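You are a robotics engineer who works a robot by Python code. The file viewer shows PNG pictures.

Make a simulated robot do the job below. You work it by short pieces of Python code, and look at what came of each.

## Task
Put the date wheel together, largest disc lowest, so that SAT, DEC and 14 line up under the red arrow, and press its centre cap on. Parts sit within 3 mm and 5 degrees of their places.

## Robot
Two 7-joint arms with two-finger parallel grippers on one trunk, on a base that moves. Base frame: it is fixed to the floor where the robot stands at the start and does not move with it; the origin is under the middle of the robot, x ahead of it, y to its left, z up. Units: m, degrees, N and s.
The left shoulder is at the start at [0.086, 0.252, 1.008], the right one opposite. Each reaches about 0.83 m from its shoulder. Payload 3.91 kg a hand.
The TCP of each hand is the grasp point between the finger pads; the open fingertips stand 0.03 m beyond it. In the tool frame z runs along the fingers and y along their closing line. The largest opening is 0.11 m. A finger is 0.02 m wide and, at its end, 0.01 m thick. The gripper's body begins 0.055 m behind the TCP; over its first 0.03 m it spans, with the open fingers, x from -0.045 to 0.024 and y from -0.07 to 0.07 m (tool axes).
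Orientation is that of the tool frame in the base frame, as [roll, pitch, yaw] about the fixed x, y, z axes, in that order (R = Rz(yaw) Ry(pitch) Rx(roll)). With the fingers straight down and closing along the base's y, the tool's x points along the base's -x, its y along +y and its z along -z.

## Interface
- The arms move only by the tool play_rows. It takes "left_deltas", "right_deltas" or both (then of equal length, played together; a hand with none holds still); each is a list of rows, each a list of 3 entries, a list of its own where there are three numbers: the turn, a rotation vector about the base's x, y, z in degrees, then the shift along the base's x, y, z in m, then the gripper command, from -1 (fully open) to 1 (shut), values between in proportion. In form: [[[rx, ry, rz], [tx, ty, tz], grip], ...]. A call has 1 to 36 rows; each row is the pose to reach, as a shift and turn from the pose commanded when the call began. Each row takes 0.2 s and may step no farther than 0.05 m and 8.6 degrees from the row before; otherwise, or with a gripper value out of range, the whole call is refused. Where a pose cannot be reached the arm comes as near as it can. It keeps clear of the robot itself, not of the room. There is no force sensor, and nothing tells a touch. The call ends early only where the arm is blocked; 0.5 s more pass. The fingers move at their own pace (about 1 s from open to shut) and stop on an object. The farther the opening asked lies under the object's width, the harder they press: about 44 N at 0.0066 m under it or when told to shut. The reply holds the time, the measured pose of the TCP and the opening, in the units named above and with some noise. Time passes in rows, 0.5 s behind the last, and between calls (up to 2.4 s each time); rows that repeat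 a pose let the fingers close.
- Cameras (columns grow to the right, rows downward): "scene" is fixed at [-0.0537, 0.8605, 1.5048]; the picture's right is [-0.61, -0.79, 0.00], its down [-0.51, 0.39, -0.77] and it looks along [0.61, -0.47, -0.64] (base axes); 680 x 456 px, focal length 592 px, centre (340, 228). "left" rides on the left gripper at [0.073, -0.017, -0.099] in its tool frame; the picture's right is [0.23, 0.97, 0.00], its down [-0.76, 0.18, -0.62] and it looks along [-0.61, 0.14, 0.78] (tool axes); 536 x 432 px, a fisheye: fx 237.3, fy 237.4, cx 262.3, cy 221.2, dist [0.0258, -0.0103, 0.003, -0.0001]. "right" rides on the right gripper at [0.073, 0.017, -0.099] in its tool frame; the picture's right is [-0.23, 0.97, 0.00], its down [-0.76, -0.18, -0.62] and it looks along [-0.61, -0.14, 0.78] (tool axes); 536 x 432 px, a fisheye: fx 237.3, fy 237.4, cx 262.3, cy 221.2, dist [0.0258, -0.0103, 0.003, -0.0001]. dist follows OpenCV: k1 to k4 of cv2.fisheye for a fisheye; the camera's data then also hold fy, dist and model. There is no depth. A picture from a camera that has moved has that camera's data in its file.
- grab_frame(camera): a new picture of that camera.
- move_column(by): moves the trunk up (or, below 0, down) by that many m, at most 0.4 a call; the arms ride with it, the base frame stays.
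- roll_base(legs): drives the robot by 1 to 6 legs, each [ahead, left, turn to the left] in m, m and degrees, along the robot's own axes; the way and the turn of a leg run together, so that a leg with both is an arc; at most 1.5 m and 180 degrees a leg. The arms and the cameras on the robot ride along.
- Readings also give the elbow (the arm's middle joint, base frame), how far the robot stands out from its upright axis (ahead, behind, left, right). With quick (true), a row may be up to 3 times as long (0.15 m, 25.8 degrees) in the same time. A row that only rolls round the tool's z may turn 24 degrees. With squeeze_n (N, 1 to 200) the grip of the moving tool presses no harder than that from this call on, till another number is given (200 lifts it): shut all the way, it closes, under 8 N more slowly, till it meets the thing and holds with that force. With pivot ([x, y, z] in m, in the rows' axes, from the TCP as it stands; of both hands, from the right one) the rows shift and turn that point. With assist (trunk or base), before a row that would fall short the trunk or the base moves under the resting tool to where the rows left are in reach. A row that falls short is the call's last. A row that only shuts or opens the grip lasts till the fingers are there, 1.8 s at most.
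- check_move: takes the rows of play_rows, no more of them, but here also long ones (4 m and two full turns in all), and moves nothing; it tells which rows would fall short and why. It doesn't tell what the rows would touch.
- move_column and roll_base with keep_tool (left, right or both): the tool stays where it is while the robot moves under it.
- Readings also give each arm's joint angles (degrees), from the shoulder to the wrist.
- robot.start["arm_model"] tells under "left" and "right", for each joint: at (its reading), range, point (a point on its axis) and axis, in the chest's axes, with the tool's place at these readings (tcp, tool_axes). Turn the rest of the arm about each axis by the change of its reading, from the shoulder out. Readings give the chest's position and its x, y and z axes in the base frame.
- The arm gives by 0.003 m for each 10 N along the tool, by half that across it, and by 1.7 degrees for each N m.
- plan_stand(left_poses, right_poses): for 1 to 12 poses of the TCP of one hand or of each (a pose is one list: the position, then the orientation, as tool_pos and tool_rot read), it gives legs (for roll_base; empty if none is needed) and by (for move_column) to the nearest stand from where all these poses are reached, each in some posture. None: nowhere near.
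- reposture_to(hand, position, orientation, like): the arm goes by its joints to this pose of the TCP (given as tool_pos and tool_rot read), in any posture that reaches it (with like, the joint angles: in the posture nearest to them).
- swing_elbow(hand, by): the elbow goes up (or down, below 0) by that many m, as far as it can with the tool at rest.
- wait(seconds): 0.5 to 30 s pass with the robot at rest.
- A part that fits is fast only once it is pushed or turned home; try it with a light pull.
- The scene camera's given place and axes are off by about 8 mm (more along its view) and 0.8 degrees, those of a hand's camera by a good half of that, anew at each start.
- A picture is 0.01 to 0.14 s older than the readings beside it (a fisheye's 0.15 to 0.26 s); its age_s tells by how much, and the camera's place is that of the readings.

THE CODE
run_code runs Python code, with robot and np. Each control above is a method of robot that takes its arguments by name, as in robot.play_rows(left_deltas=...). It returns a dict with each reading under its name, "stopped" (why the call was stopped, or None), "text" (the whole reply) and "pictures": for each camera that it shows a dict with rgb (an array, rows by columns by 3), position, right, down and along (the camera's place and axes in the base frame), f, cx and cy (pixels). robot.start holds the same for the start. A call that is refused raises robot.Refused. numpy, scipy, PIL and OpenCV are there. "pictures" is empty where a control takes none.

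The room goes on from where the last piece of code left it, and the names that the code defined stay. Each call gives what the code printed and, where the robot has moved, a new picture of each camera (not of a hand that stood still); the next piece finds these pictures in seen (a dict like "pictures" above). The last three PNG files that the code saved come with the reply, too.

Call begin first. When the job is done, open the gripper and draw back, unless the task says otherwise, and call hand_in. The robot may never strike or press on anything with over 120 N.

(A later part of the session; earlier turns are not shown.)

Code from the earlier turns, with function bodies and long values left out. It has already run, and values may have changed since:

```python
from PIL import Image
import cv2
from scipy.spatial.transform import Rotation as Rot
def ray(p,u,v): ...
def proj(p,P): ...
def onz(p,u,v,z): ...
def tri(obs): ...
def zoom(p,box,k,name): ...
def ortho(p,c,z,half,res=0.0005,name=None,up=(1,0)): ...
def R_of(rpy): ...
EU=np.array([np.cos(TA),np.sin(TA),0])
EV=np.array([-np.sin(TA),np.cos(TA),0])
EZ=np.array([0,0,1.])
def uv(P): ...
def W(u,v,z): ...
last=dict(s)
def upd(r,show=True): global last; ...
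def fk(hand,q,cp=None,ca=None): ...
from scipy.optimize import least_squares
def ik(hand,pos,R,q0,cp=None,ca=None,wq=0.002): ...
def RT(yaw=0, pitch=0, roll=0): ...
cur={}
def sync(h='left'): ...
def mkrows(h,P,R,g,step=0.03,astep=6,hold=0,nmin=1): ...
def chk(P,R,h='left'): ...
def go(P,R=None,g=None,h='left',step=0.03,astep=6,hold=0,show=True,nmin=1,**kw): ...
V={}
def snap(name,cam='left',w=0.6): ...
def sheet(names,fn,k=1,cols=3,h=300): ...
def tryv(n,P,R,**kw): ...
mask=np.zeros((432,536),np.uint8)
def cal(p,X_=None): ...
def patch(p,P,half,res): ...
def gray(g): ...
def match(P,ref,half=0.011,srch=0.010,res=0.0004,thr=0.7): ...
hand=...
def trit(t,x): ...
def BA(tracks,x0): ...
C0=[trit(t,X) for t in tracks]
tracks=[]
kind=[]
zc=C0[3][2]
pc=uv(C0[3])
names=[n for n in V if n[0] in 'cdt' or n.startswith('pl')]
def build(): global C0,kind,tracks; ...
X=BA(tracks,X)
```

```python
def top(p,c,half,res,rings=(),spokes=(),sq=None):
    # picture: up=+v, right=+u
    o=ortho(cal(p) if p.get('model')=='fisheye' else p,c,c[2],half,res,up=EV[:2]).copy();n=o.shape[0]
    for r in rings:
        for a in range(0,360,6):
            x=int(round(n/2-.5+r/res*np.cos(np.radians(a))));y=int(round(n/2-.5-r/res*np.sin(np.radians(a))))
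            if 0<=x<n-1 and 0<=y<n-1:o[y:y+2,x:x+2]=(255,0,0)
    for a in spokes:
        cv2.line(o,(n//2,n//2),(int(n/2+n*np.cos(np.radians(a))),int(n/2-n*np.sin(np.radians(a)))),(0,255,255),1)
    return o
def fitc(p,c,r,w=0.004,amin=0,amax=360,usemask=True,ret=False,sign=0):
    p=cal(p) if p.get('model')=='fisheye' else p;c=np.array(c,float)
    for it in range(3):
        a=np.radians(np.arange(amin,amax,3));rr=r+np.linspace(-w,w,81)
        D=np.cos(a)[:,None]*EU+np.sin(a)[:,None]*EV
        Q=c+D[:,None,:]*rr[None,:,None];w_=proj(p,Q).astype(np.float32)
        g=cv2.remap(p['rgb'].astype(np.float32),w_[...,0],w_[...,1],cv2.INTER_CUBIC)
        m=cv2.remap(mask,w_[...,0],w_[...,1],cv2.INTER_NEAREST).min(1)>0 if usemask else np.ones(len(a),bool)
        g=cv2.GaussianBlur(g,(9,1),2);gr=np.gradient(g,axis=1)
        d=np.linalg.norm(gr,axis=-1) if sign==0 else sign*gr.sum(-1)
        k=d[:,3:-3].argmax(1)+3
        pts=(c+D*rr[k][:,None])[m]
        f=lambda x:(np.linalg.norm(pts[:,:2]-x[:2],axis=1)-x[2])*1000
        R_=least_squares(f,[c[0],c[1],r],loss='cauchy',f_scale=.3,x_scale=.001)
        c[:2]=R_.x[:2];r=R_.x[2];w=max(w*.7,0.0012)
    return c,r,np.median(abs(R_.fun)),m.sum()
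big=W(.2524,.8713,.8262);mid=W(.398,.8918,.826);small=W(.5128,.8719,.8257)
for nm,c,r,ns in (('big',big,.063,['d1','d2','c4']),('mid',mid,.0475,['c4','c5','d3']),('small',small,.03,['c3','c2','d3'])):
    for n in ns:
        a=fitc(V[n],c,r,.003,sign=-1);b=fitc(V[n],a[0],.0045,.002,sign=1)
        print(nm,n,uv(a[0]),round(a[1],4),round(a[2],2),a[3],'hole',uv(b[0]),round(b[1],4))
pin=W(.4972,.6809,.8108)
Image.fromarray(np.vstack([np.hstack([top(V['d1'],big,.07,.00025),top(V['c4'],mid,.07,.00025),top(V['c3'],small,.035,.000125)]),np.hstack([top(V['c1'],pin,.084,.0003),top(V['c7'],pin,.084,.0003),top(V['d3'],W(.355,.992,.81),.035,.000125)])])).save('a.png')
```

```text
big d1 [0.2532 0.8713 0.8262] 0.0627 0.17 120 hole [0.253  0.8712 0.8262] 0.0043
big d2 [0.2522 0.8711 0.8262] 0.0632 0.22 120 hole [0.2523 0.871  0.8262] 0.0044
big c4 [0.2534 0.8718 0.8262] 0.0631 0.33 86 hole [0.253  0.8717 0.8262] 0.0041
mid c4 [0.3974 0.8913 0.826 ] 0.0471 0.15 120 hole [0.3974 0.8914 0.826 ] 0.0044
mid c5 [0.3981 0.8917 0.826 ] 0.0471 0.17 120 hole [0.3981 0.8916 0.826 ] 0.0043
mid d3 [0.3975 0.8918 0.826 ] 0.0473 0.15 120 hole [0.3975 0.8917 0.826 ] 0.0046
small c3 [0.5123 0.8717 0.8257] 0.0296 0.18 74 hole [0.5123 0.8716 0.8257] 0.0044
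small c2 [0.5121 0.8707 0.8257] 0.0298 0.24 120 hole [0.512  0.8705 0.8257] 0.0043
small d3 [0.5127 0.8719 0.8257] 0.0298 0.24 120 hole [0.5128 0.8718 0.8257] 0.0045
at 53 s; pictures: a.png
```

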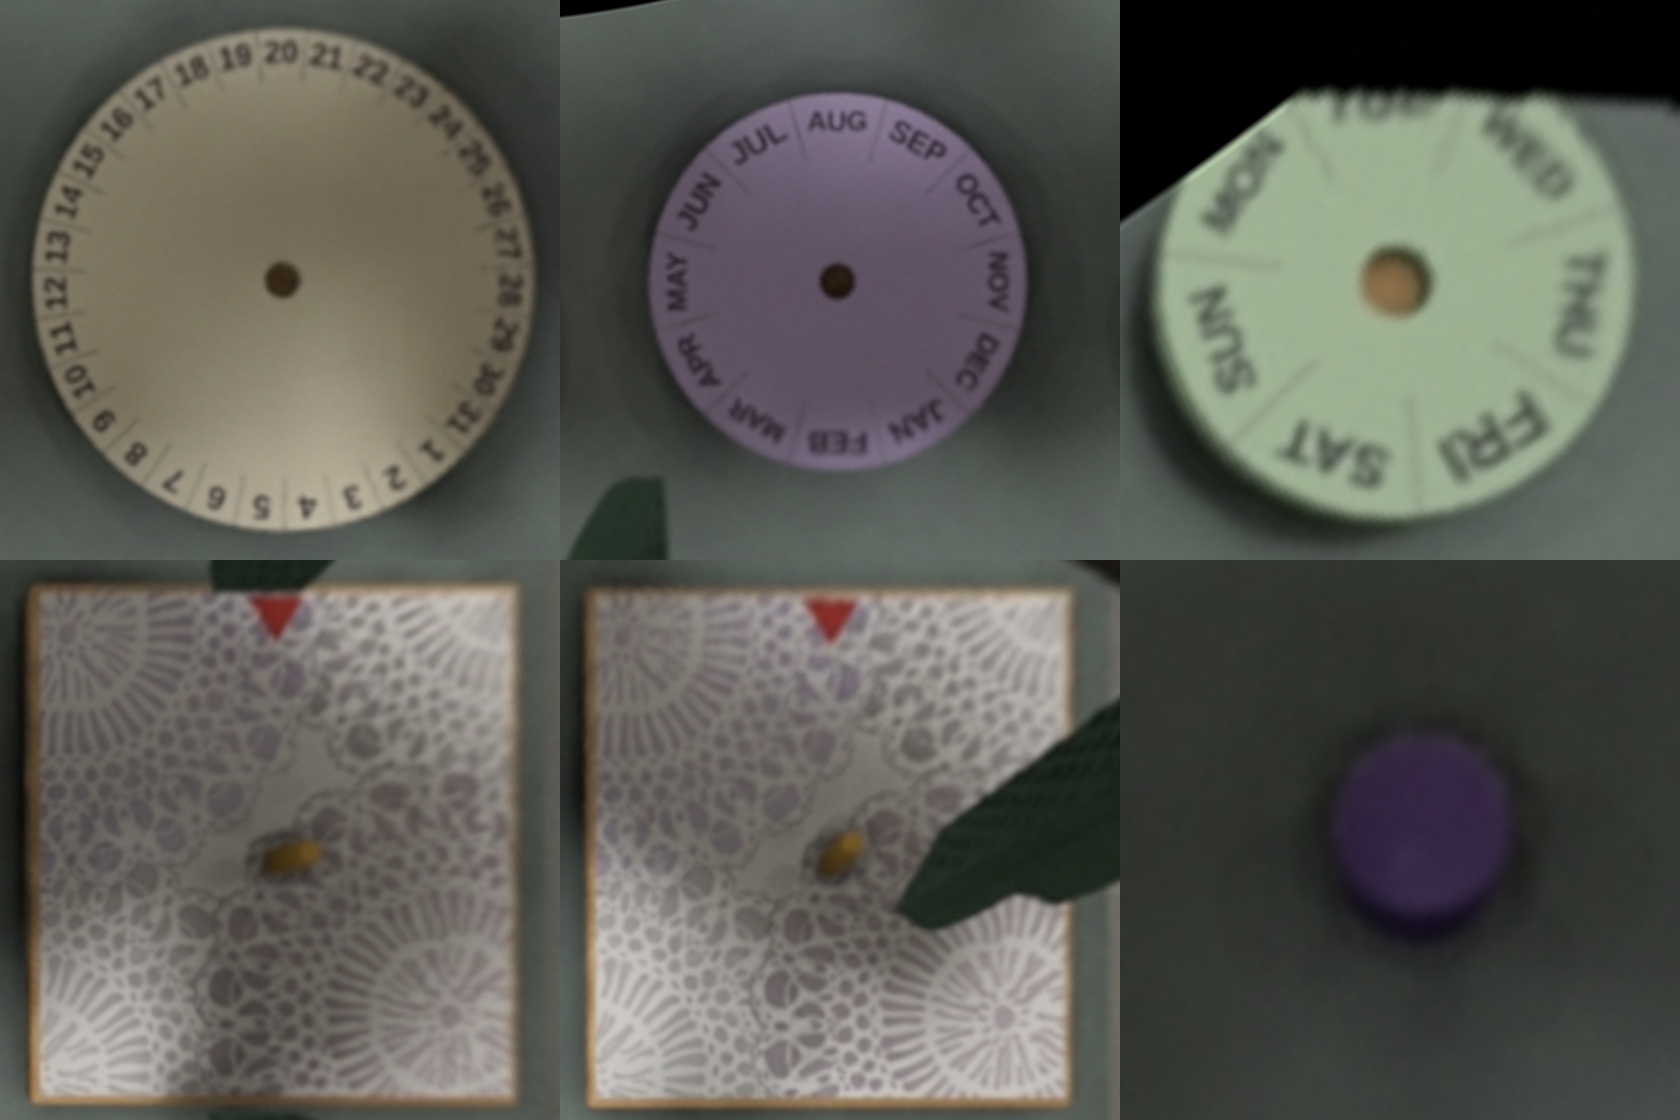

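```python
pin=W(.4957,.675,.8108)
def crop(n,P,half=20,k=10,pts=None):
    p=cal(V[n]);c=proj(p,P);x0,y0=int(round(c[0]))-half,int(round(c[1]))-half
    im=Image.fromarray(V[n]['rgb']).crop((x0,y0,x0+2*half,y0+2*half)).resize((2*half*k,)*2,Image.BICUBIC);o=np.array(im)
    if pts is not None:
        for w in proj(p,pts):
            x=int(round((w[0]-x0+.5)*k));y=int(round((w[1]-y0+.5)*k))
            if 0<=x<o.shape[1]-1 and 0<=y<o.shape[0]-1:o[y:y+2,x:x+2]=(0,255,255)
    cv2.putText(o,'%s %d,%d'%(n,x0,y0),(3,16),0,.55,(255,0,0),2)
    return o
def ring(c,r,n=24): 
    a=np.arange(n)*2*np.pi/n;return c+r*np.stack([np.cos(a),np.sin(a),0*a],-1)
pts=np.vstack([ring(pin,.004),ring(pin+EZ*.018,.003)])
ns=['c1','c2','c3','c7','c6','t1','d4','c5']
ims=[crop(n,pin+EZ*.009,pts=pts) for n in ns]
Image.fromarray(np.vstack([np.hstack(ims[:4]),np.hstack(ims[4:])])).save('a.png')
P,e=tri([(cal(V['t1']),452,213),(cal(V['t5']),104,195),(cal(V['c1']),466,280),(cal(V['pl1']),445,281)]);print(uv(P),e)
Image.fromarray(np.hstack([top(V['c3'],W(.53,.78,.8),.12,.0004),top(V['t1'],W(.53,.78,.8),.12,.0004),top(V['c7'],W(.53,.62,.8),.12,.0004)])).save('b.png')
```

```text
[0.5892 1.0771 0.8023] [array([0.5, 2.3]), array([ 1.2, -0. ]), array([0.3, 0.5]), array([-1.8, -1.3])]
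at 53 s; pictures: a.png, b.png
```

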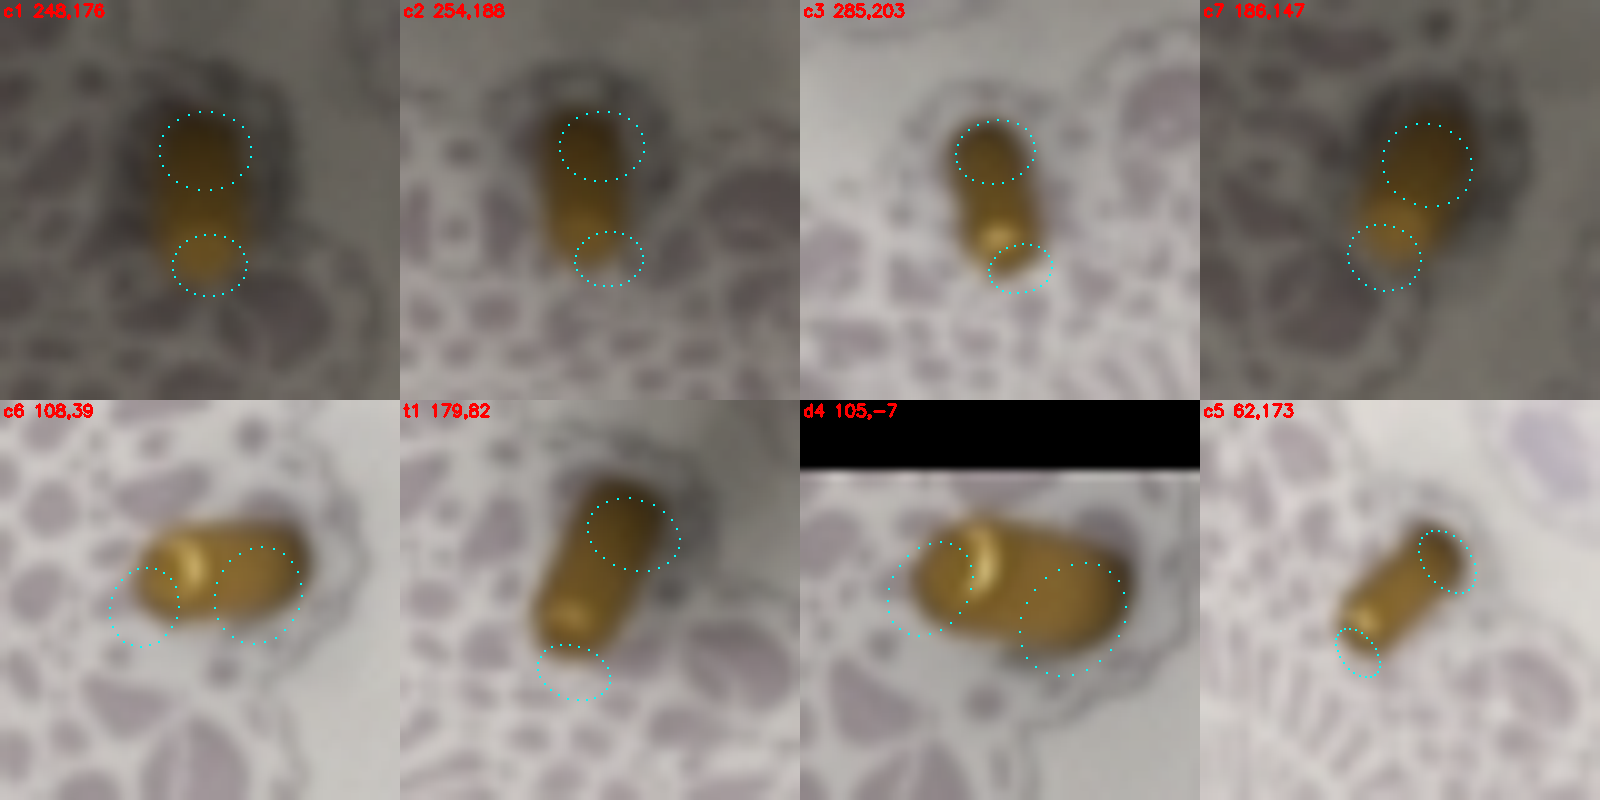

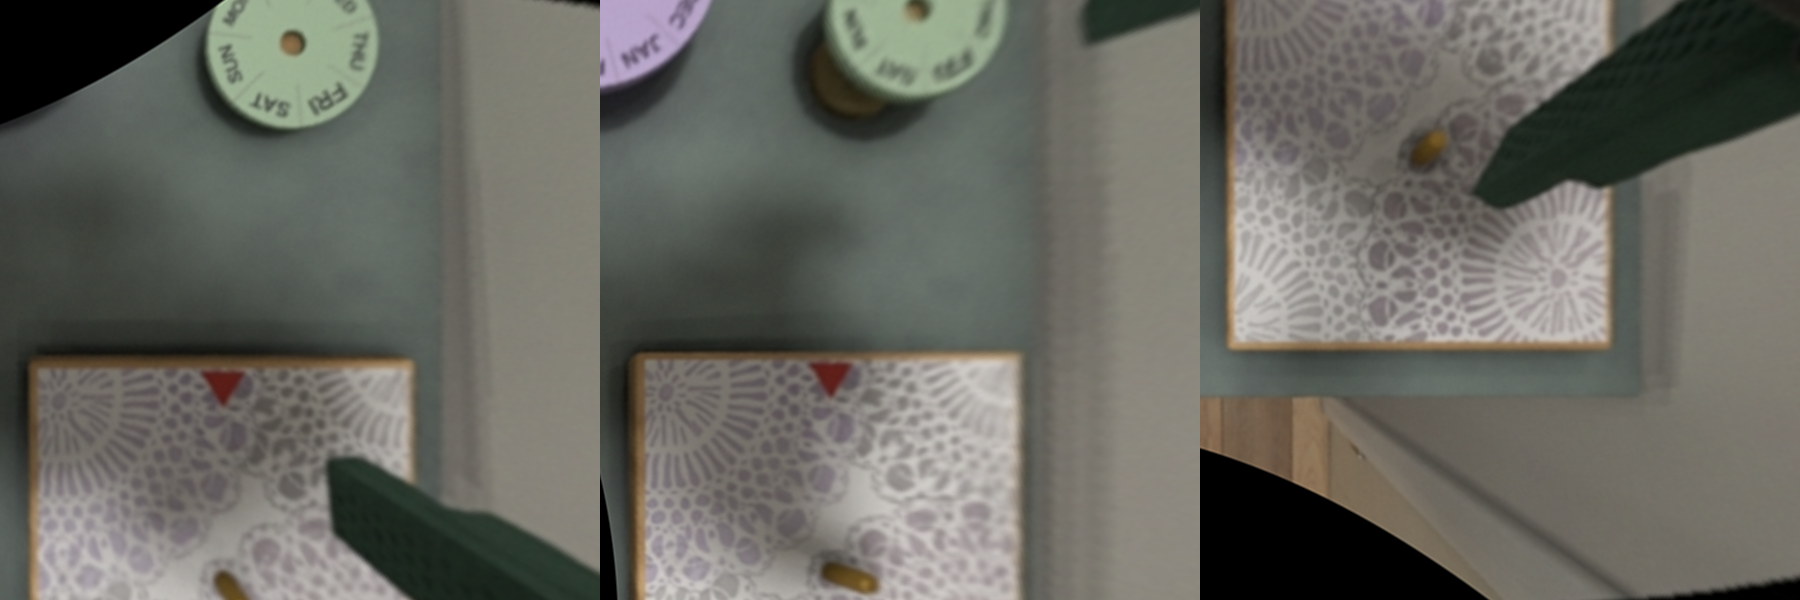

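```python
PT=[trit(t,X) for t in tracks]
def refine(n):
    idx=[i for i,t in enumerate(tracks) if n in t and kind[i]=='plate']
    def f(d): return np.r_[np.concatenate([proj(cal(V[n],X+d),PT[i])-tracks[i][n] for i in idx]),d[:3]/.001*.3,d[3:]/.003*.3]
    d=least_squares(f,np.zeros(6),x_scale=.001,loss='soft_l1',f_scale=.3).x
    return cal(V[n],X+d)
ns=['c1','c2','c3','c7','c6','t1','c5','pl1','t2','d0']
CR={n:refine(n) for n in ns}
from scipy.spatial import ConvexHull
data={}
for n in ns:
    c=proj(CR[n],pin+EZ*.008).round().astype(int);ys,xs=np.mgrid[c[1]-16:c[1]+17,c[0]-16:c[0]+17]
    g=V[n]['rgb'][ys,xs].astype(float)+2;y=(g[...,0]-g[...,2])/(g[...,0]+g[...,2])
    data[n]=(np.stack([xs,ys],-1).reshape(-1,2),g.reshape(-1,3))
def sil(n,x):
    c=W(x[0],x[1],.8108)
    pts=proj(CR[n],np.vstack([ring(c,x[2]),ring(c+EZ*(x[3]-.002),x[2]),ring(c+EZ*x[3],x[2]-.0015)]))
    H=ConvexHull(pts).equations;d=(data[n][0]@H[:,:2].T+H[:,2]).max(1)
    return 1/(1+np.exp(d/0.55))
def f(x):
    out=[]
    for n in ns:
        g=data[n][1];y=(g[:,0]-g[:,2])/(g[:,0]+g[:,2]);m=sil(n,x);A=np.c_[m,np.ones_like(m)]
        out.append(y-A@np.linalg.lstsq(A,y,rcond=None)[0])
    return np.concatenate(out)
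r=least_squares(f,[.495,.675,.004,.016],x_scale=.001,diff_step=None);print(r.x)
pin=W(r.x[0],r.x[1],.8108);PINH=r.x[3]
pts=np.vstack([ring(pin,.004),ring(pin+EZ*PINH,.0025)])
ims=[crop(n,pin+EZ*.009,pts=pts) for n in ns[:8]]
Image.fromarray(np.vstack([np.hstack(ims[:4]),np.hstack(ims[4:])])).save('a.png')
# arrow direction
for n in ('c3','c7','c6','t1','c2'):
    o=ortho(CR[n],pin+EV*.07,.8108,.015,.0001,up=EV[:2]).astype(float)
    m=(o[...,0]-o[...,1])/(o[...,0]+o[...,1]+1)>.25;ys,xs=np.nonzero(m)
    du=(xs.mean()-149.5)*.0001;dv=.07-(ys.mean()-149.5)*.0001
    print(n,du,dv,np.degrees(np.arctan2(dv,du)))
```

```text
[0.4946 0.674  0.0033 0.0162]
c3 -0.00031561359708085206 0.0745229018628769 90.24265317778902
c7 5.029765068565837e-05 0.07437703306048687 89.96125359474796
c6 -3.8767612621552415e-05 0.07426636237348681 90.02990883506705
t1 -5.215585443037867e-05 0.07447351661392405 90.0401258055626
c2 -0.00023980237154150075 0.07445961462450594 90.18452440793882
at 53 s; pictures: a.png
```

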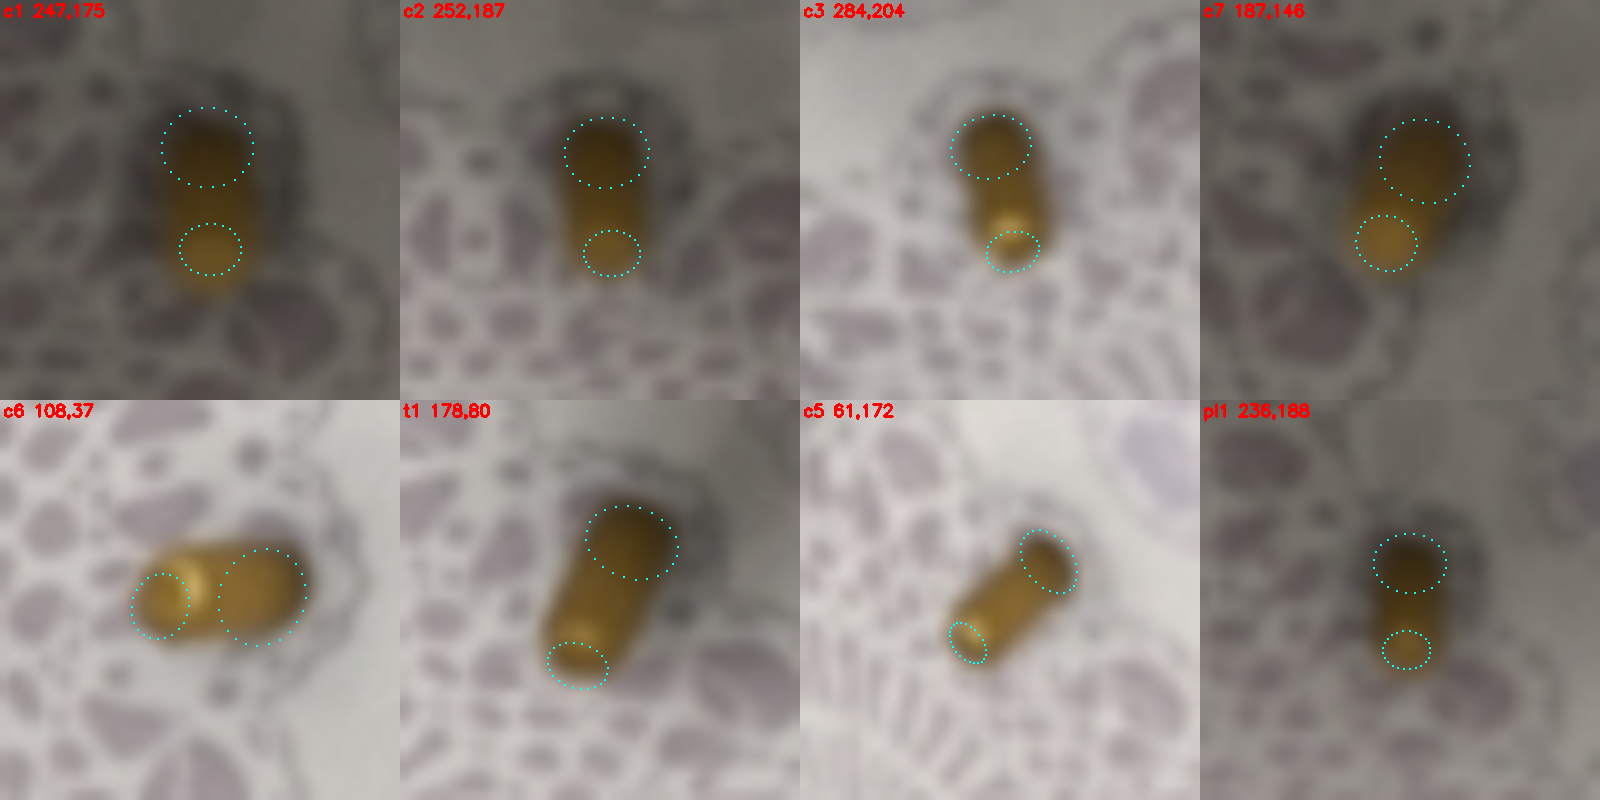

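```python
p=V['c6'];pc=cal(p)
def T2W(p,t): return p['tp']+p['tr'].apply(t)
ims=[]
for sg in (-1,1):
    pts=np.array([T2W(p,[x,sg*y,z]) for x in(-.01,.01) for y in(.0551,.0651) for z in (.03,)]+[T2W(p,[x,sg*.0551,z]) for x in(-.01,.01) for z in np.arange(0,.03,.005)])
    ims.append(crop('c6',T2W(p,[0,sg*.058,.02]),40,10,pts))
Image.fromarray(np.hstack(ims)).save('a.png')
go(W(.38,.78,.92),RT(30))
go(W(.445,.70,.87),RT(0),g=1,nmin=6)
def goc(P,R=None,h='left',it=3,tol=0.0003,**kw):
    # go, then trim the command until the reading is at P
    if R is None:R=cur[h][1]
    r=go(P,R,h=h,show=False,**kw)
    for i in range(it):
        e=np.array(r[h+'_tool_pos'])-P;eR=R_of(r[h+'_tool_rot'])*R.inv()
        if np.linalg.norm(e)<tol and np.degrees(eR.magnitude())<.25:break
        if np.linalg.norm(e)>.006:print('large error',e);break
        r=go(cur[h][0]-e,eR.inv()*cur[h][1],h=h,show=False,hold=1)
    e=np.array(r[h+'_tool_pos'])-P;eR=R_of(r[h+'_tool_rot'])*R.inv()
    print('uvz',uv(r[h+'_tool_pos']),'err',(uv(e)*1000).round(1),eR.as_rotvec(degrees=True).round(1),'w',r[h+'_grip_width'],'q',r[h+'_joint angles'],'elb',uv(r[h+'_elbow']).round(2),'cz',r['chest position'][2])
    return r
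goc(W(.445,.70,.848),RT(0))
for i in range(4): print(uv(robot.wait(seconds=.5)['left_tool_pos']))
```

```text
uvz [0.3824 0.7805 0.9218] err mm [2.4 0.5 1.8] deg [-0.1  0.1 -0.2] w 0.1102 q [137.3, 100.5, -83.5, 112.0, 95.3, -108.3, 42.3] elb [0.09 0.81 1.01] chestz 1.0268
uvz [0.4444 0.6991 0.8724] err mm [-0.6 -0.9  2.4] deg [0.  0.1 0.3] w 0.0 q [130.4, 88.5, -87.5, 115.4, 93.6, -97.3, 27.7] elb [0.16 0.81 1.02] chestz 1.0268
uvz [0.4451 0.7003 0.8477] err [ 0.1  0.3 -0.3] [-0.4 -0.4  0.5] w 0.0 q [127.6, 89.4, -88.6, 116.1, 91.8, -93.2, 27.4] elb [0.15 0.81 1.02] cz 1.0269
[0.4452 0.7004 0.8476]
[0.4452 0.7005 0.8476]
[0.4452 0.7004 0.8476]
[0.4452 0.7004 0.8476]
at 61 s; pictures: scene, left, a.png
```

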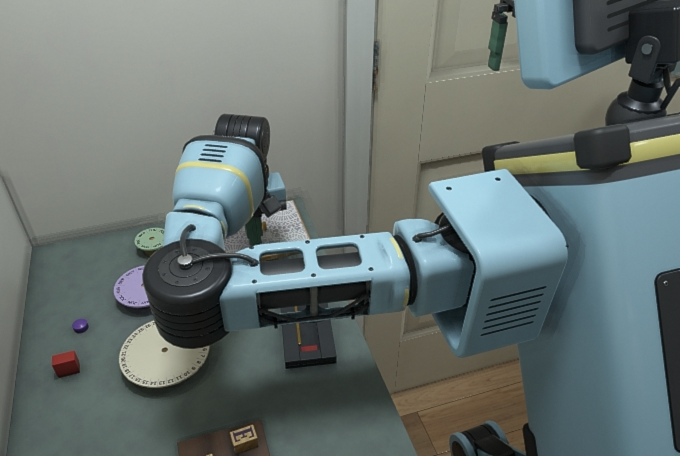

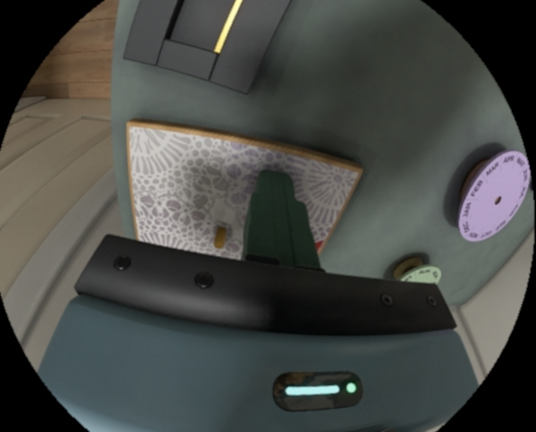

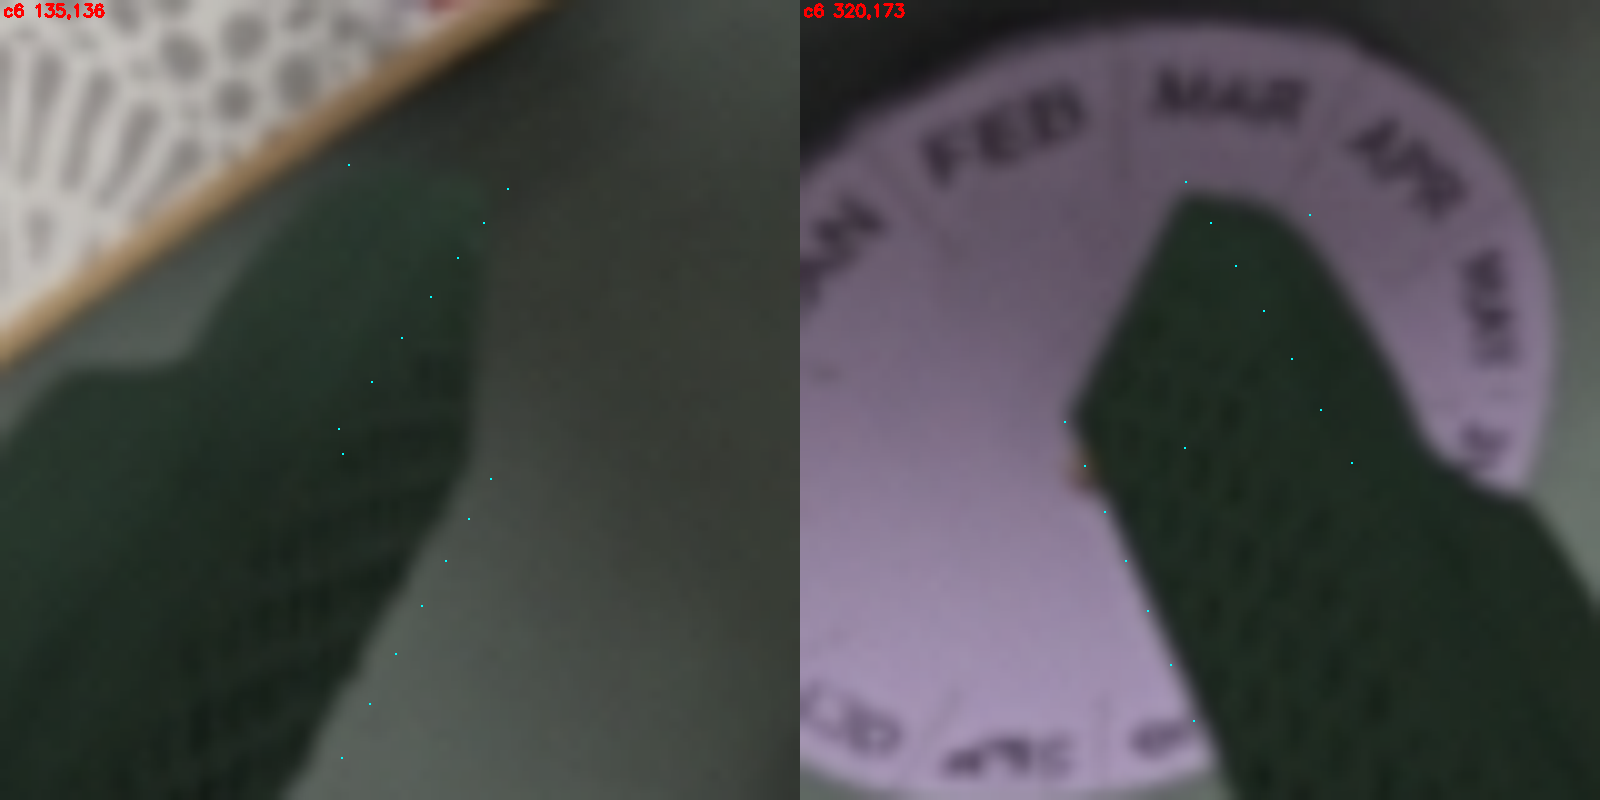

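```python
def probe(n,dz=0.001,lim=0.0018):
    z0=last['left_tool_pos'][2]-cur['left'][0][2];out=[]
    for i in range(n):
        r=go(cur['left'][0]-EZ*dz,show=False,hold=1)
        e=r['left_tool_pos'][2]-cur['left'][0][2]-z0
        print('cmd %.4f'%cur['left'][0][2],uv(r['left_tool_pos']),'lag %.1f'%(e*1000),r['left_tool_rot'],r['left_grip_width'])
        if e>lim:break
probe(12)
go(cur['left'][0]+EZ*.015)
```

```text
cmd 0.8471 [0.4441 0.6997 0.8485] lag 1.8 [-179.8, 0.4, 160.4] 0.0
uvz [0.4435 0.6993 0.8631] err mm [-0.2 -2.3  1. ] deg [-0.  -0.1  0.4] w 0.0 q [128.4, 89.2, -87.0, 115.9, 92.9, -95.4, 27.4] elb [0.16 0.81 1.02] chestz 1.0269
at 62 s; pictures: scene, left
```

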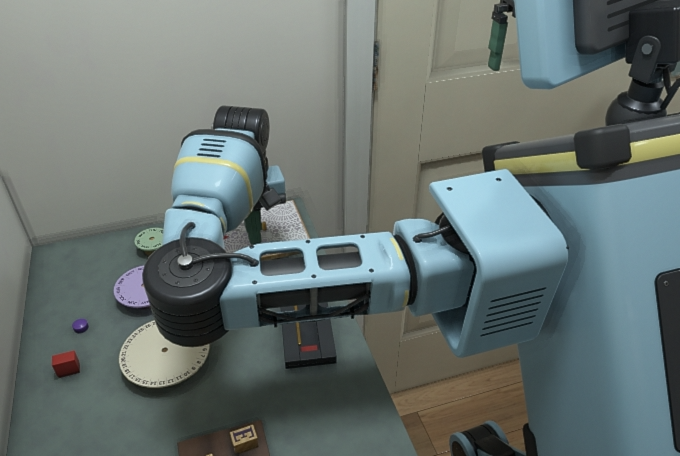

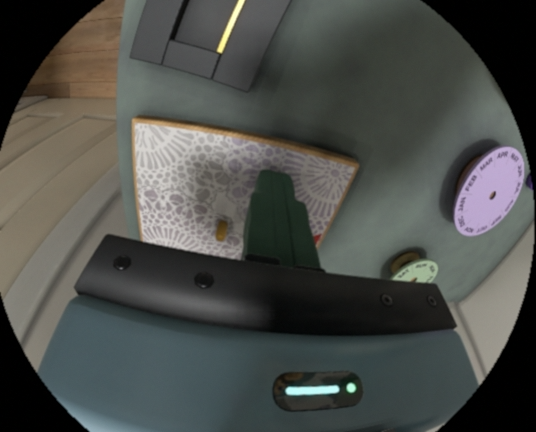

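```python
for i in range(8):
    r=go(cur['left'][0]-EZ*(.002 if i>1 else 0),show=False,hold=1)
    print(uv(cur['left'][0]),(uv(np.array(r['left_tool_pos'])-cur['left'][0])*1000).round(1),r['left_tool_rot'],r['left_joint angles'],r['chest position'])
r=robot.wait(seconds=2);print((uv(np.array(r['left_tool_pos'])-cur['left'][0])*1000).round(1),r['left_tool_rot'])
```

```text
[0.4437 0.7015 0.8621] [-0.1 -2.2  0.7] [-179.8, 0.4, 160.5] [128.4, 89.2, -87.0, 115.9, 92.8, -95.4, 27.3] [0.1765, 0.1792, 1.0268]
[0.4437 0.7015 0.8621] [-0.1 -2.2  0.6] [-179.8, 0.4, 160.4] [128.4, 89.2, -87.0, 115.9, 92.8, -95.4, 27.3] [0.1765, 0.1792, 1.0268]
[0.4437 0.7015 0.8601] [ 0.7 -2.2  0.8] [-179.8, 0.4, 160.5] [128.2, 89.2, -87.1, 115.8, 92.7, -95.1, 27.2] [0.1765, 0.1792, 1.0268]
[0.4437 0.7015 0.8581] [ 0.4 -0.9  2.1] [-179.8, 0.4, 160.4] [128.0, 89.3, -87.2, 115.8, 92.6, -94.8, 27.2] [0.1765, 0.1792, 1.0268]
[0.4437 0.7015 0.8561] [ 2.  -1.2  1.2] [-179.8, 0.4, 160.4] [127.8, 89.3, -87.3, 115.9, 92.4, -94.6, 27.2] [0.1765, 0.1792, 1.0268]
[0.4437 0.7015 0.8541] [ 0.4 -1.4  0.8] [-179.9, 0.4, 160.4] [127.5, 89.3, -87.4, 115.9, 92.3, -94.2, 27.2] [0.1765, 0.1792, 1.0268]
[0.4437 0.7015 0.8521] [1.  0.2 1.9] [-179.8, 0.4, 160.4] [127.3, 89.4, -87.6, 115.8, 92.1, -93.9, 27.0] [0.1765, 0.1793, 1.0268]
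[0.4437 0.7015 0.8501] [ 0.6 -2.1  0.6] [-179.8, 0.4, 160.5] [127.0, 89.4, -87.7, 116.0, 91.9, -93.6, 27.2] [0.1765, 0.1792, 1.0268]
[ 0.6 -2.1  0.7] [-179.8, 0.4, 160.4]
at 69 s; pictures: scene, left
```

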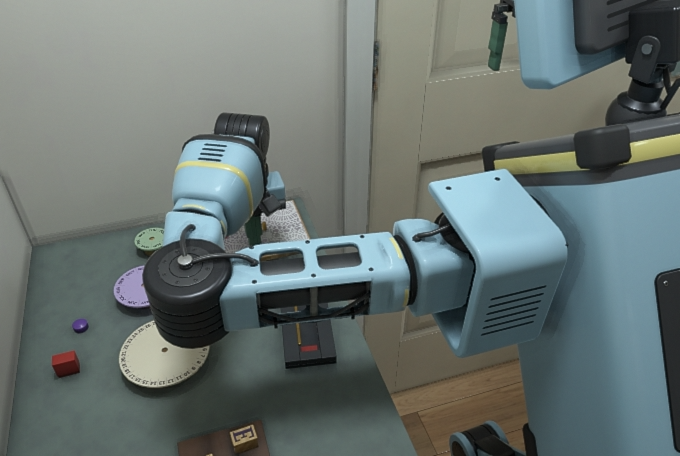

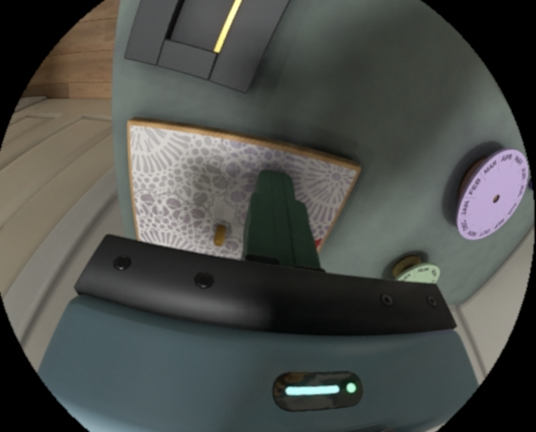

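```python
ZP=.8108;RES=.0004;HALF=.1
def platetop(pc,m=mask,z=ZP,c=None):
    c=pin if c is None else c
    n=int(round(2*HALF/RES));a=(np.arange(n)-n/2+.5)*RES;U,Vv=np.meshgrid(a,a)
    Q=np.r_[c[:2],z]+U[...,None]*EU-Vv[...,None]*EV
    w=proj(pc,Q).astype(np.float32)
    return cv2.remap(pc['rgb'],w[...,0],w[...,1],cv2.INTER_CUBIC),cv2.remap(m,w[...,0],w[...,1],cv2.INTER_NEAREST,borderValue=0),Q
acc=0;ws=0
for n in ('c1','c2','c3','c7','t1','c6'):
    g,m,Q=platetop(CR[n]);w=cv2.GaussianBlur(cv2.erode(m,np.ones((9,9))).astype(np.float32)/255,(0,0),2)
    # blank the pin's image
    o=CR[n]['position'];tip=o+(pin+EZ*.018-o)*(ZP-o[2])/(ZP+.018-o[2]);pm=np.ones_like(w)
    f_=lambda P:(int(250+(P-pin)@EU/RES),int(250-(P-pin)@EV/RES))
    cv2.line(pm,f_(pin),f_(tip),0,28);w=w*cv2.GaussianBlur(pm,(0,0),2)+1e-6
    gg=g.astype(np.float32).mean(-1);gg=gg/(cv2.GaussianBlur(gg,(0,0),15)+1)
    acc=acc+gg*w;ws=ws+w
REF=(acc/ws).astype(np.float32);QREF=Q
Image.fromarray(np.clip(REF*150,0,255).astype(np.uint8)).save('a.png')
def locate(p,m=mask,rmin=0.02,hw=20,step=20,verbose=False,occl=None,thr=.6,fixrot=False):
    pc=cal(p);d=np.zeros(6)
    for it,sr in enumerate((12,4)):
        pc=cal(p,X+d);g,mm,Q=platetop(pc,m)
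        if occl is not None: mm=mm*occl(pc,Q)
        g=g.astype(np.float32).mean(-1);g=g/(cv2.GaussianBlur(g,(0,0),15)+1)
        P3=[];P2=[]
        for i in range(250-200,250+185,step):
            for j in range(250-180,250+185,step):
                if np.hypot(i-250,j-250)*RES<rmin:continue
                if mm[i-hw:i+hw,j-hw:j+hw].min()==0:continue
                t=REF[i-hw:i+hw,j-hw:j+hw]
                c=cv2.matchTemplate(g[i-hw-sr:i+hw+sr,j-hw-sr:j+hw+sr],t,cv2.TM_CCOEFF_NORMED)
                a,b=np.unravel_index(c.argmax(),c.shape)
                if c[a,b]<thr or min(a,b)==0 or max(a,b)==2*sr:continue
                da=.5*(c[a-1,b]-c[a+1,b])/(c[a-1,b]-2*c[a,b]+c[a+1,b]);db=.5*(c[a,b-1]-c[a,b+1])/(c[a,b-1]-2*c[a,b]+c[a,b+1])
                P=pin+EU*(j-250)*RES-EV*(i-250)*RES
                P3.append(P);P2.append(proj(pc,P+EU*(b+db-sr)*RES-EV*(a+da-sr)*RES))
        P3=np.array(P3);P2=np.array(P2)
        if len(P3)<4: print('few',len(P3));return None
        f=lambda d:np.r_[(proj(cal(p,X+d),P3)-P2).ravel(),d[:3]/.003*.3,d[3:]/(.0002 if fixrot else .003)*.5]
        r=least_squares(f,d,x_scale=.001,loss='cauchy',f_scale=.3);d=r.x
    pc=cal(p,X+d)
    if verbose:print('n',len(P3),'med',np.median(abs(r.fun[:-6])).round(2),'d',(d[:3]*1000).round(1),np.degrees(d[3:]).round(2))
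    # tool pose implied
    c0=cal(p);R0=np.array([c0['right'],c0['down'],c0['along']]).T;R1=np.array([pc['right'],pc['down'],pc['along']]).T
    dR=Rot.from_matrix(R1@R0.T)
    pc['tr']=dR*p['tr'];pc['tp']=pc['position']+dR.apply(p['tp']-c0['position'])
    return pc
maskc=mask.copy();cv2.fillPoly(maskc,[np.array([(240,265),(243,210),(256,165),(294,170),(330,275)])],0)
for i in range(7):
    r=go(cur['left'][0]-EZ*(.001 if i<5 else -.002),show=False,hold=1);p=snap('x',w=.5);pc=locate(p,maskc,verbose=False)
    print(uv(cur['left'][0]),'read',(uv(p['tp']-cur['left'][0])*1000).round(1),'seen',(uv(pc['tp']-cur['left'][0])*1000).round(1),(pc['tr']*cur['left'][1].inv()).as_rotvec(degrees=True).round(2))
```

```text
[0.4437 0.7015 0.8491] read [-0.2 -0.6  1.9] seen [-0.9 -0.3  1.1] [-0.15  0.12  0.46]
[0.4437 0.7015 0.8481] read [ 1.8 -1.4  1.6] seen [ 1.4 -1.3  0.6] [-0.05  0.04  0.3 ]
[0.4437 0.7015 0.8471] read [ 1.9 -1.3  2.5] seen [ 1.6 -0.8  2.7] [-0.05  0.13  0.29]
[0.4437 0.7015 0.8461] read [ 1.8 -0.8  2.5] seen [ 2.3 -0.6  1.7] [-0.08  0.08  0.32]
[0.4437 0.7015 0.8451] read [ 2.3 -1.9  1.6] seen [ 2.5 -0.6  1.9] [-0.1   0.02  0.33]
[0.4437 0.7015 0.8471] read [ 1.2 -1.5  1.1] seen [0.8 0.1 0.4] [-0.07  0.04  0.3 ]
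[0.4437 0.7015 0.8491] read [ 1.8 -1.4  0.7] seen [ 2.1 -1.1  0.4] [-0.09  0.01  0.35]
at 76 s; pictures: scene, a.png
```

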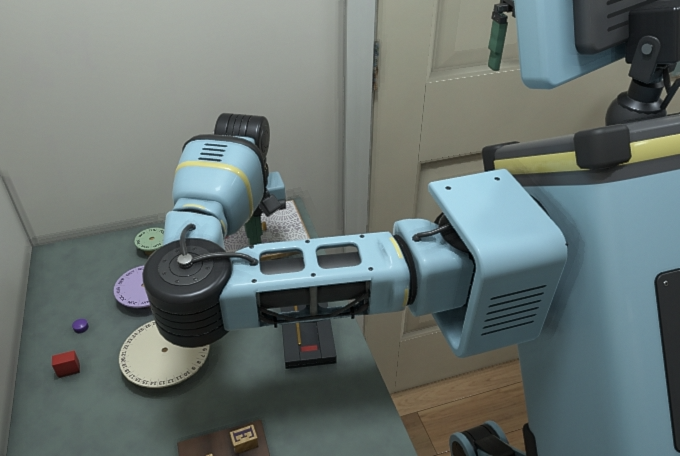

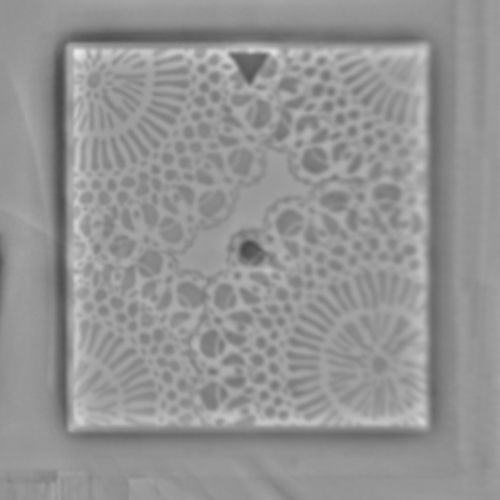

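```python
for z in (.843,.841,.8395,.838,.8365,.835):
    P=cur['left'][0].copy();P[2]=z
    r=go(P,show=False,hold=1);p=snap('x',w=.5);pc=locate(p,maskc)
    print(z,'read',uv(p['tp']),'seen',uv(pc['tp']))
    if pc['tp'][2]-z>0.0045:break
go(cur['left'][0]+EZ*.06)
```

```text
0.843 read [0.445  0.7002 0.8447] seen [0.4452 0.7011 0.8434]
0.841 read [0.4454 0.7003 0.8423] seen [0.4453 0.7004 0.8422]
0.8395 read [0.4455 0.7002 0.8419] seen [0.4454 0.7004 0.8419]
0.838 read [0.4455 0.7002 0.8418] seen [0.4454 0.7004 0.8417]
0.8365 read [0.4454 0.7003 0.8419] seen [0.4448 0.6999 0.8421]
uvz [0.4448 0.6998 0.8968] err mm [ 1.  -1.7  0.3] deg [ 0.  -0.2  0.4] w 0.0 q [129.2, 88.2, -81.6, 114.7, 95.5, -101.1, 27.6] elb [0.16 0.81 1.02] chestz 1.0268
at 82 s; pictures: scene, left
```

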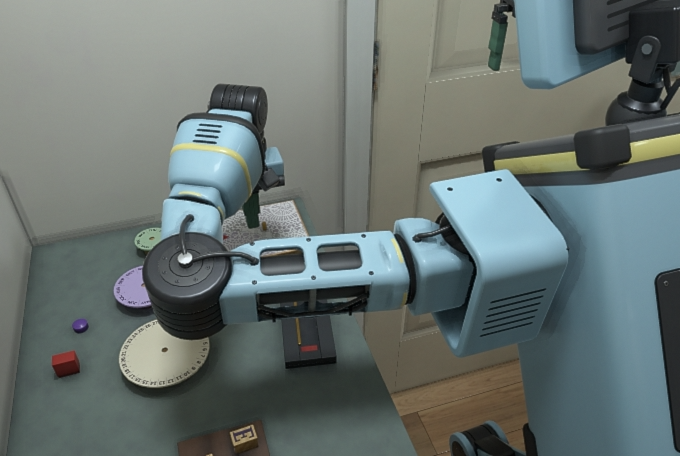

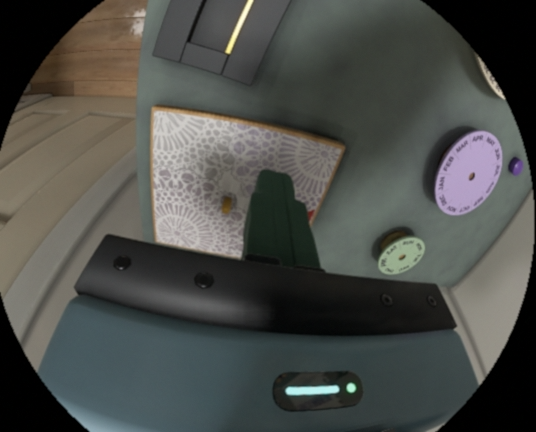

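```python
FL=0.031
big=W(.2527,.8713,.8262);mid=W(.3977,.8916,.826);small=W(.5124,.8715,.8257)
def polar(p,c,r0,r1,a0,span=360,res=.1,nr=120):
    a=np.radians(a0+span/2-np.arange(int(span/res))*res);rr=np.linspace(r1,r0,nr)
    Q=c+(np.cos(a)[None,:,None]*EU+np.sin(a)[None,:,None]*EV)*rr[:,None,None]
    w=proj(p,Q).astype(np.float32);return cv2.remap(p['rgb'],w[...,0],w[...,1],cv2.INTER_CUBIC)
def tickphase(p,c,r0,r1,N,a0,span=360):
    g=polar(p,c,r0,r1,a0,span,.1,30).astype(np.float32).mean(-1).mean(0)[None]
    g=(cv2.GaussianBlur(g,(0,0),25)-g)[0];a=a0+span/2-np.arange(len(g))*.1
    best=[]
    for d in np.arange(-180/N,180/N,.1):
        t=a0+d+(np.arange(-N,N)+.5)*360/N;t=t[(t>a.min()+1)&(t<a.max()-1)]
        best.append((np.interp(t,a[::-1],cv2.GaussianBlur(g[None],(0,0),4)[0][::-1]).mean(),a0+d))
    return max(best)[1]
rows=[]
for nm,n,c,r,rt,N,a0 in (('big','d1',big,.063,(.048,.052),31,160),('big','d2',big,.063,(.048,.052),31,160),('mid','c4',mid,.0472,(.031,.036),12,330),('mid','d3',mid,.0472,(.031,.036),12,330),('small','c2',small,.0297,(.015,.019),7,251),('small','d3',small,.0297,(.015,.019),7,251)):
    cc=fitc(V[n],c,r,.003,sign=-1)[0];a=tickphase(cal(V[n]),cc,*rt,N,a0);print(nm,n,a)
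    o=polar(cal(V[n]),cc,r-.018,r+.002,a,120,.1,110).copy();cv2.line(o,(600,0),(600,110),(255,0,0),1);rows.append(o)
Image.fromarray(np.vstack(rows)).save('a.png')
p=cal(V['t5']);cc=fitc(V['t5'],big,.063,.003,amin=-10,amax=200,sign=-1)[0]
d=(p['position']-big)*[1,1,0];d/=np.linalg.norm(d)
a=np.radians(np.linspace(-20,20,600))+np.arctan2(d[1],d[0]);zz=np.linspace(.836,.806,600)
Q=np.stack([big[0]+.063*np.cos(a)[None]+0*zz[:,None],big[1]+.063*np.sin(a)[None]+0*zz[:,None],zz[:,None]+0*a[None]],-1)
w=proj(p,Q).astype(np.float32);o=cv2.remap(p['rgb'],w[...,0],w[...,1],cv2.INTER_CUBIC)
pr=o.astype(float).mean(-1).mean(1);print(np.c_[zz,pr][100:400:10].T)
Image.fromarray(o).save('b.png')
```

```text
big d1 159.99354838709675
big d2 159.89354838709676
mid c4 329.79999999999995
mid d3 329.8999999999999
small c2 250.08571428571463
small d3 250.08571428571463
[[  0.831    0.8305   0.83     0.8295   0.829    0.8285   0.828    0.8275   0.827    0.8265   0.826    0.8255   0.825    0.8245   0.824    0.8235   0.823
    0.8225   0.822    0.8215   0.821    0.8205   0.82     0.8195   0.819    0.8185   0.818    0.8175   0.817    0.8165]
 [144.3728 145.39   147.4017 148.1328 150.4339 155.2883 160.8172 160.4989 149.9583 128.0267 102.7267  80.6433  68.0606  63.5094  60.9639  56.6594  50.2456
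   43.3783  36.7206  30.675   25.7606  22.5411  22.14    24.3628  28.3378  32.3089  35.1017  36.4278  37.1267  37.4828]]
at 82 s; pictures: a.png, b.png
```

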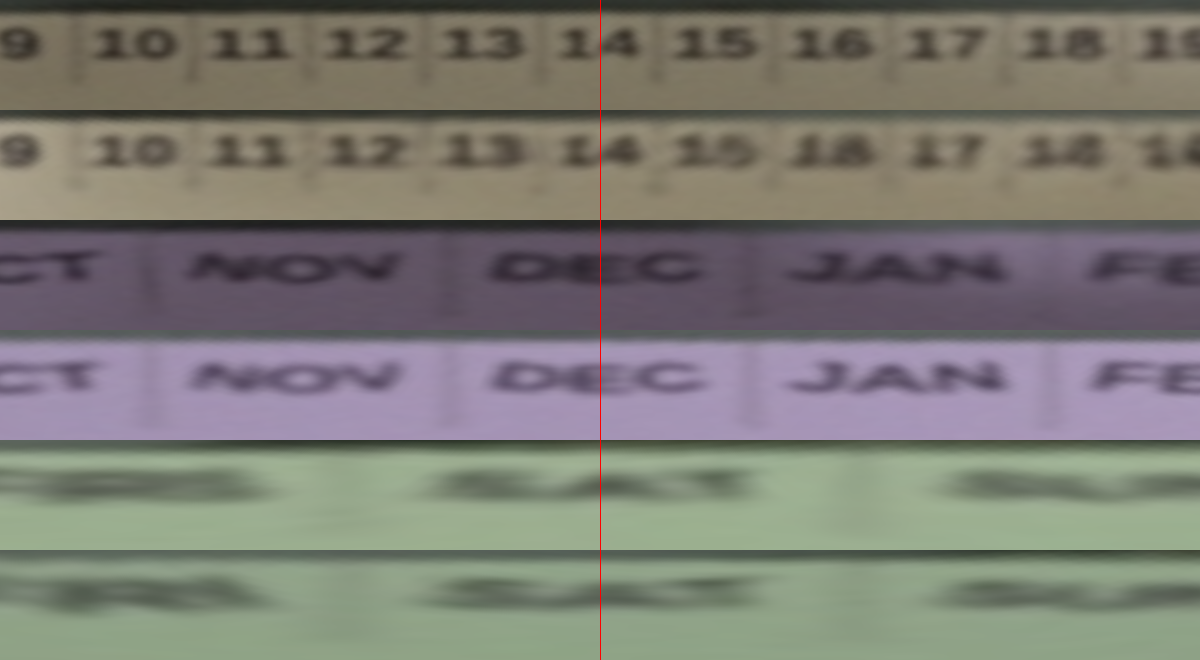

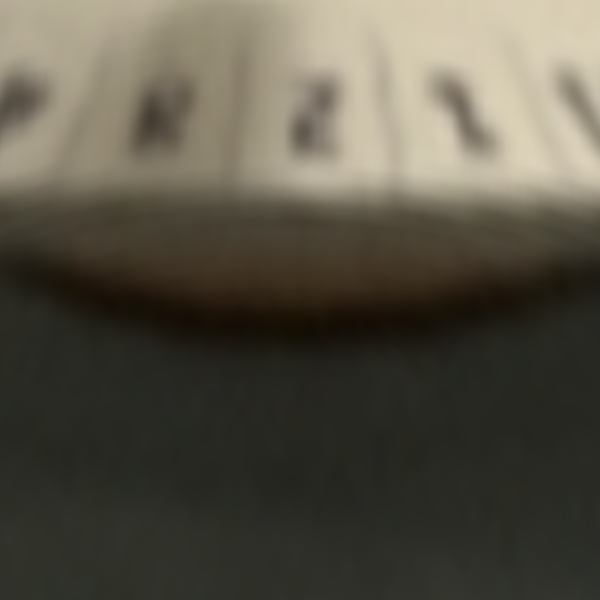

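```python
def xdir(yaw): return RT(yaw).apply([1,0,0])
YB=-65
go(W(.36,.80,.91),RT(-30),g=-1)
go(big*[1,1,0]-xdir(YB)*.049+EZ*.875,RT(YB))
p=snap('b0');c=fitc(p,big,.063,.003,sign=-1);print(uv(c[0]),c[1:])
print('disc in tool',p['tr'].inv().apply(c[0]-p['tp']))
```

```text
uvz [0.3608 0.8003 0.9123] err mm [0.8 0.3 2.3] deg [-0.  -0.1 -0.2] w 0.11 q [134.8, 105.0, -80.8, 112.0, 94.8, -107.9, -22.4] elb [0.07 0.81 1.  ] chestz 1.0203
uvz [0.2737 0.8248 0.876 ] err mm [ 0.3 -2.1  1. ] deg [-0.2 -0.3  0. ] w 0.11 q [127.7, 121.8, -81.8, 118.1, 93.8, -99.7, -68.3] elb [-0.03  0.78  1.01] chestz 1.0256
[0.2531 0.8706 0.8262] (np.float64(0.062459689687029474), np.float64(0.13906281030393042), np.int64(111))
disc in tool [0.0504 0.0004 0.0499]
at 86 s; pictures: scene, left
```

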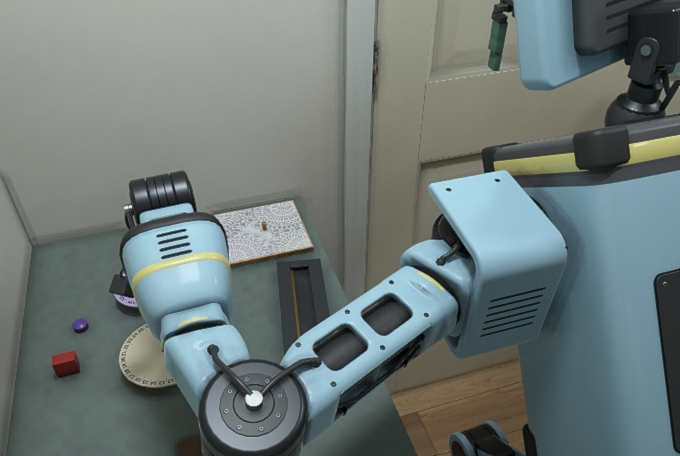

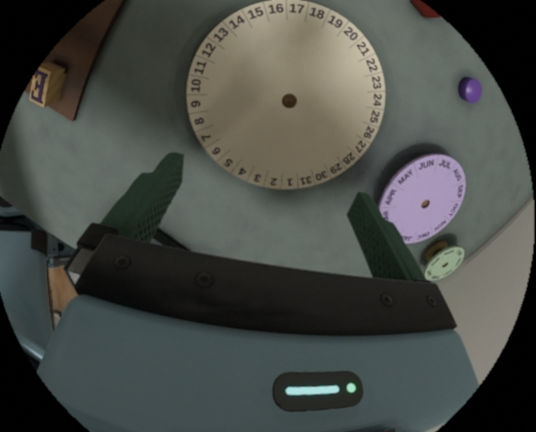

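```python
def discin(p,c,r,**kw):
    a=fitc(p,c,r,.003,sign=-1,**kw);t=p['tr'].inv().apply(a[0]-p['tp'])
    print('disc',uv(a[0]),'r %.4f res %.2f n %d'%a[1:],'in tool',t);return a[0],t
P=cur['left'][0].copy();P[2]=.849
go(P,step=.008,hold=1)
p=snap('b1');discin(p,big,.063)
zoom(p,(100,0,450,280),4,'a.png')
```

```text
uvz [0.2738 0.8263 0.8495] err mm [ 0.4 -0.6  0.5] deg [-0.1 -0.1  0. ] w 0.11 q [126.6, 122.4, -86.1, 118.6, 91.9, -94.8, -68.5] elb [-0.03  0.78  1.01] chestz 1.0257
disc [0.2528 0.872  0.8262] r 0.0628 res 0.14 n 96 in tool [0.0506 0.0003 0.0234]
at 88 s; pictures: scene, left, a.png
```

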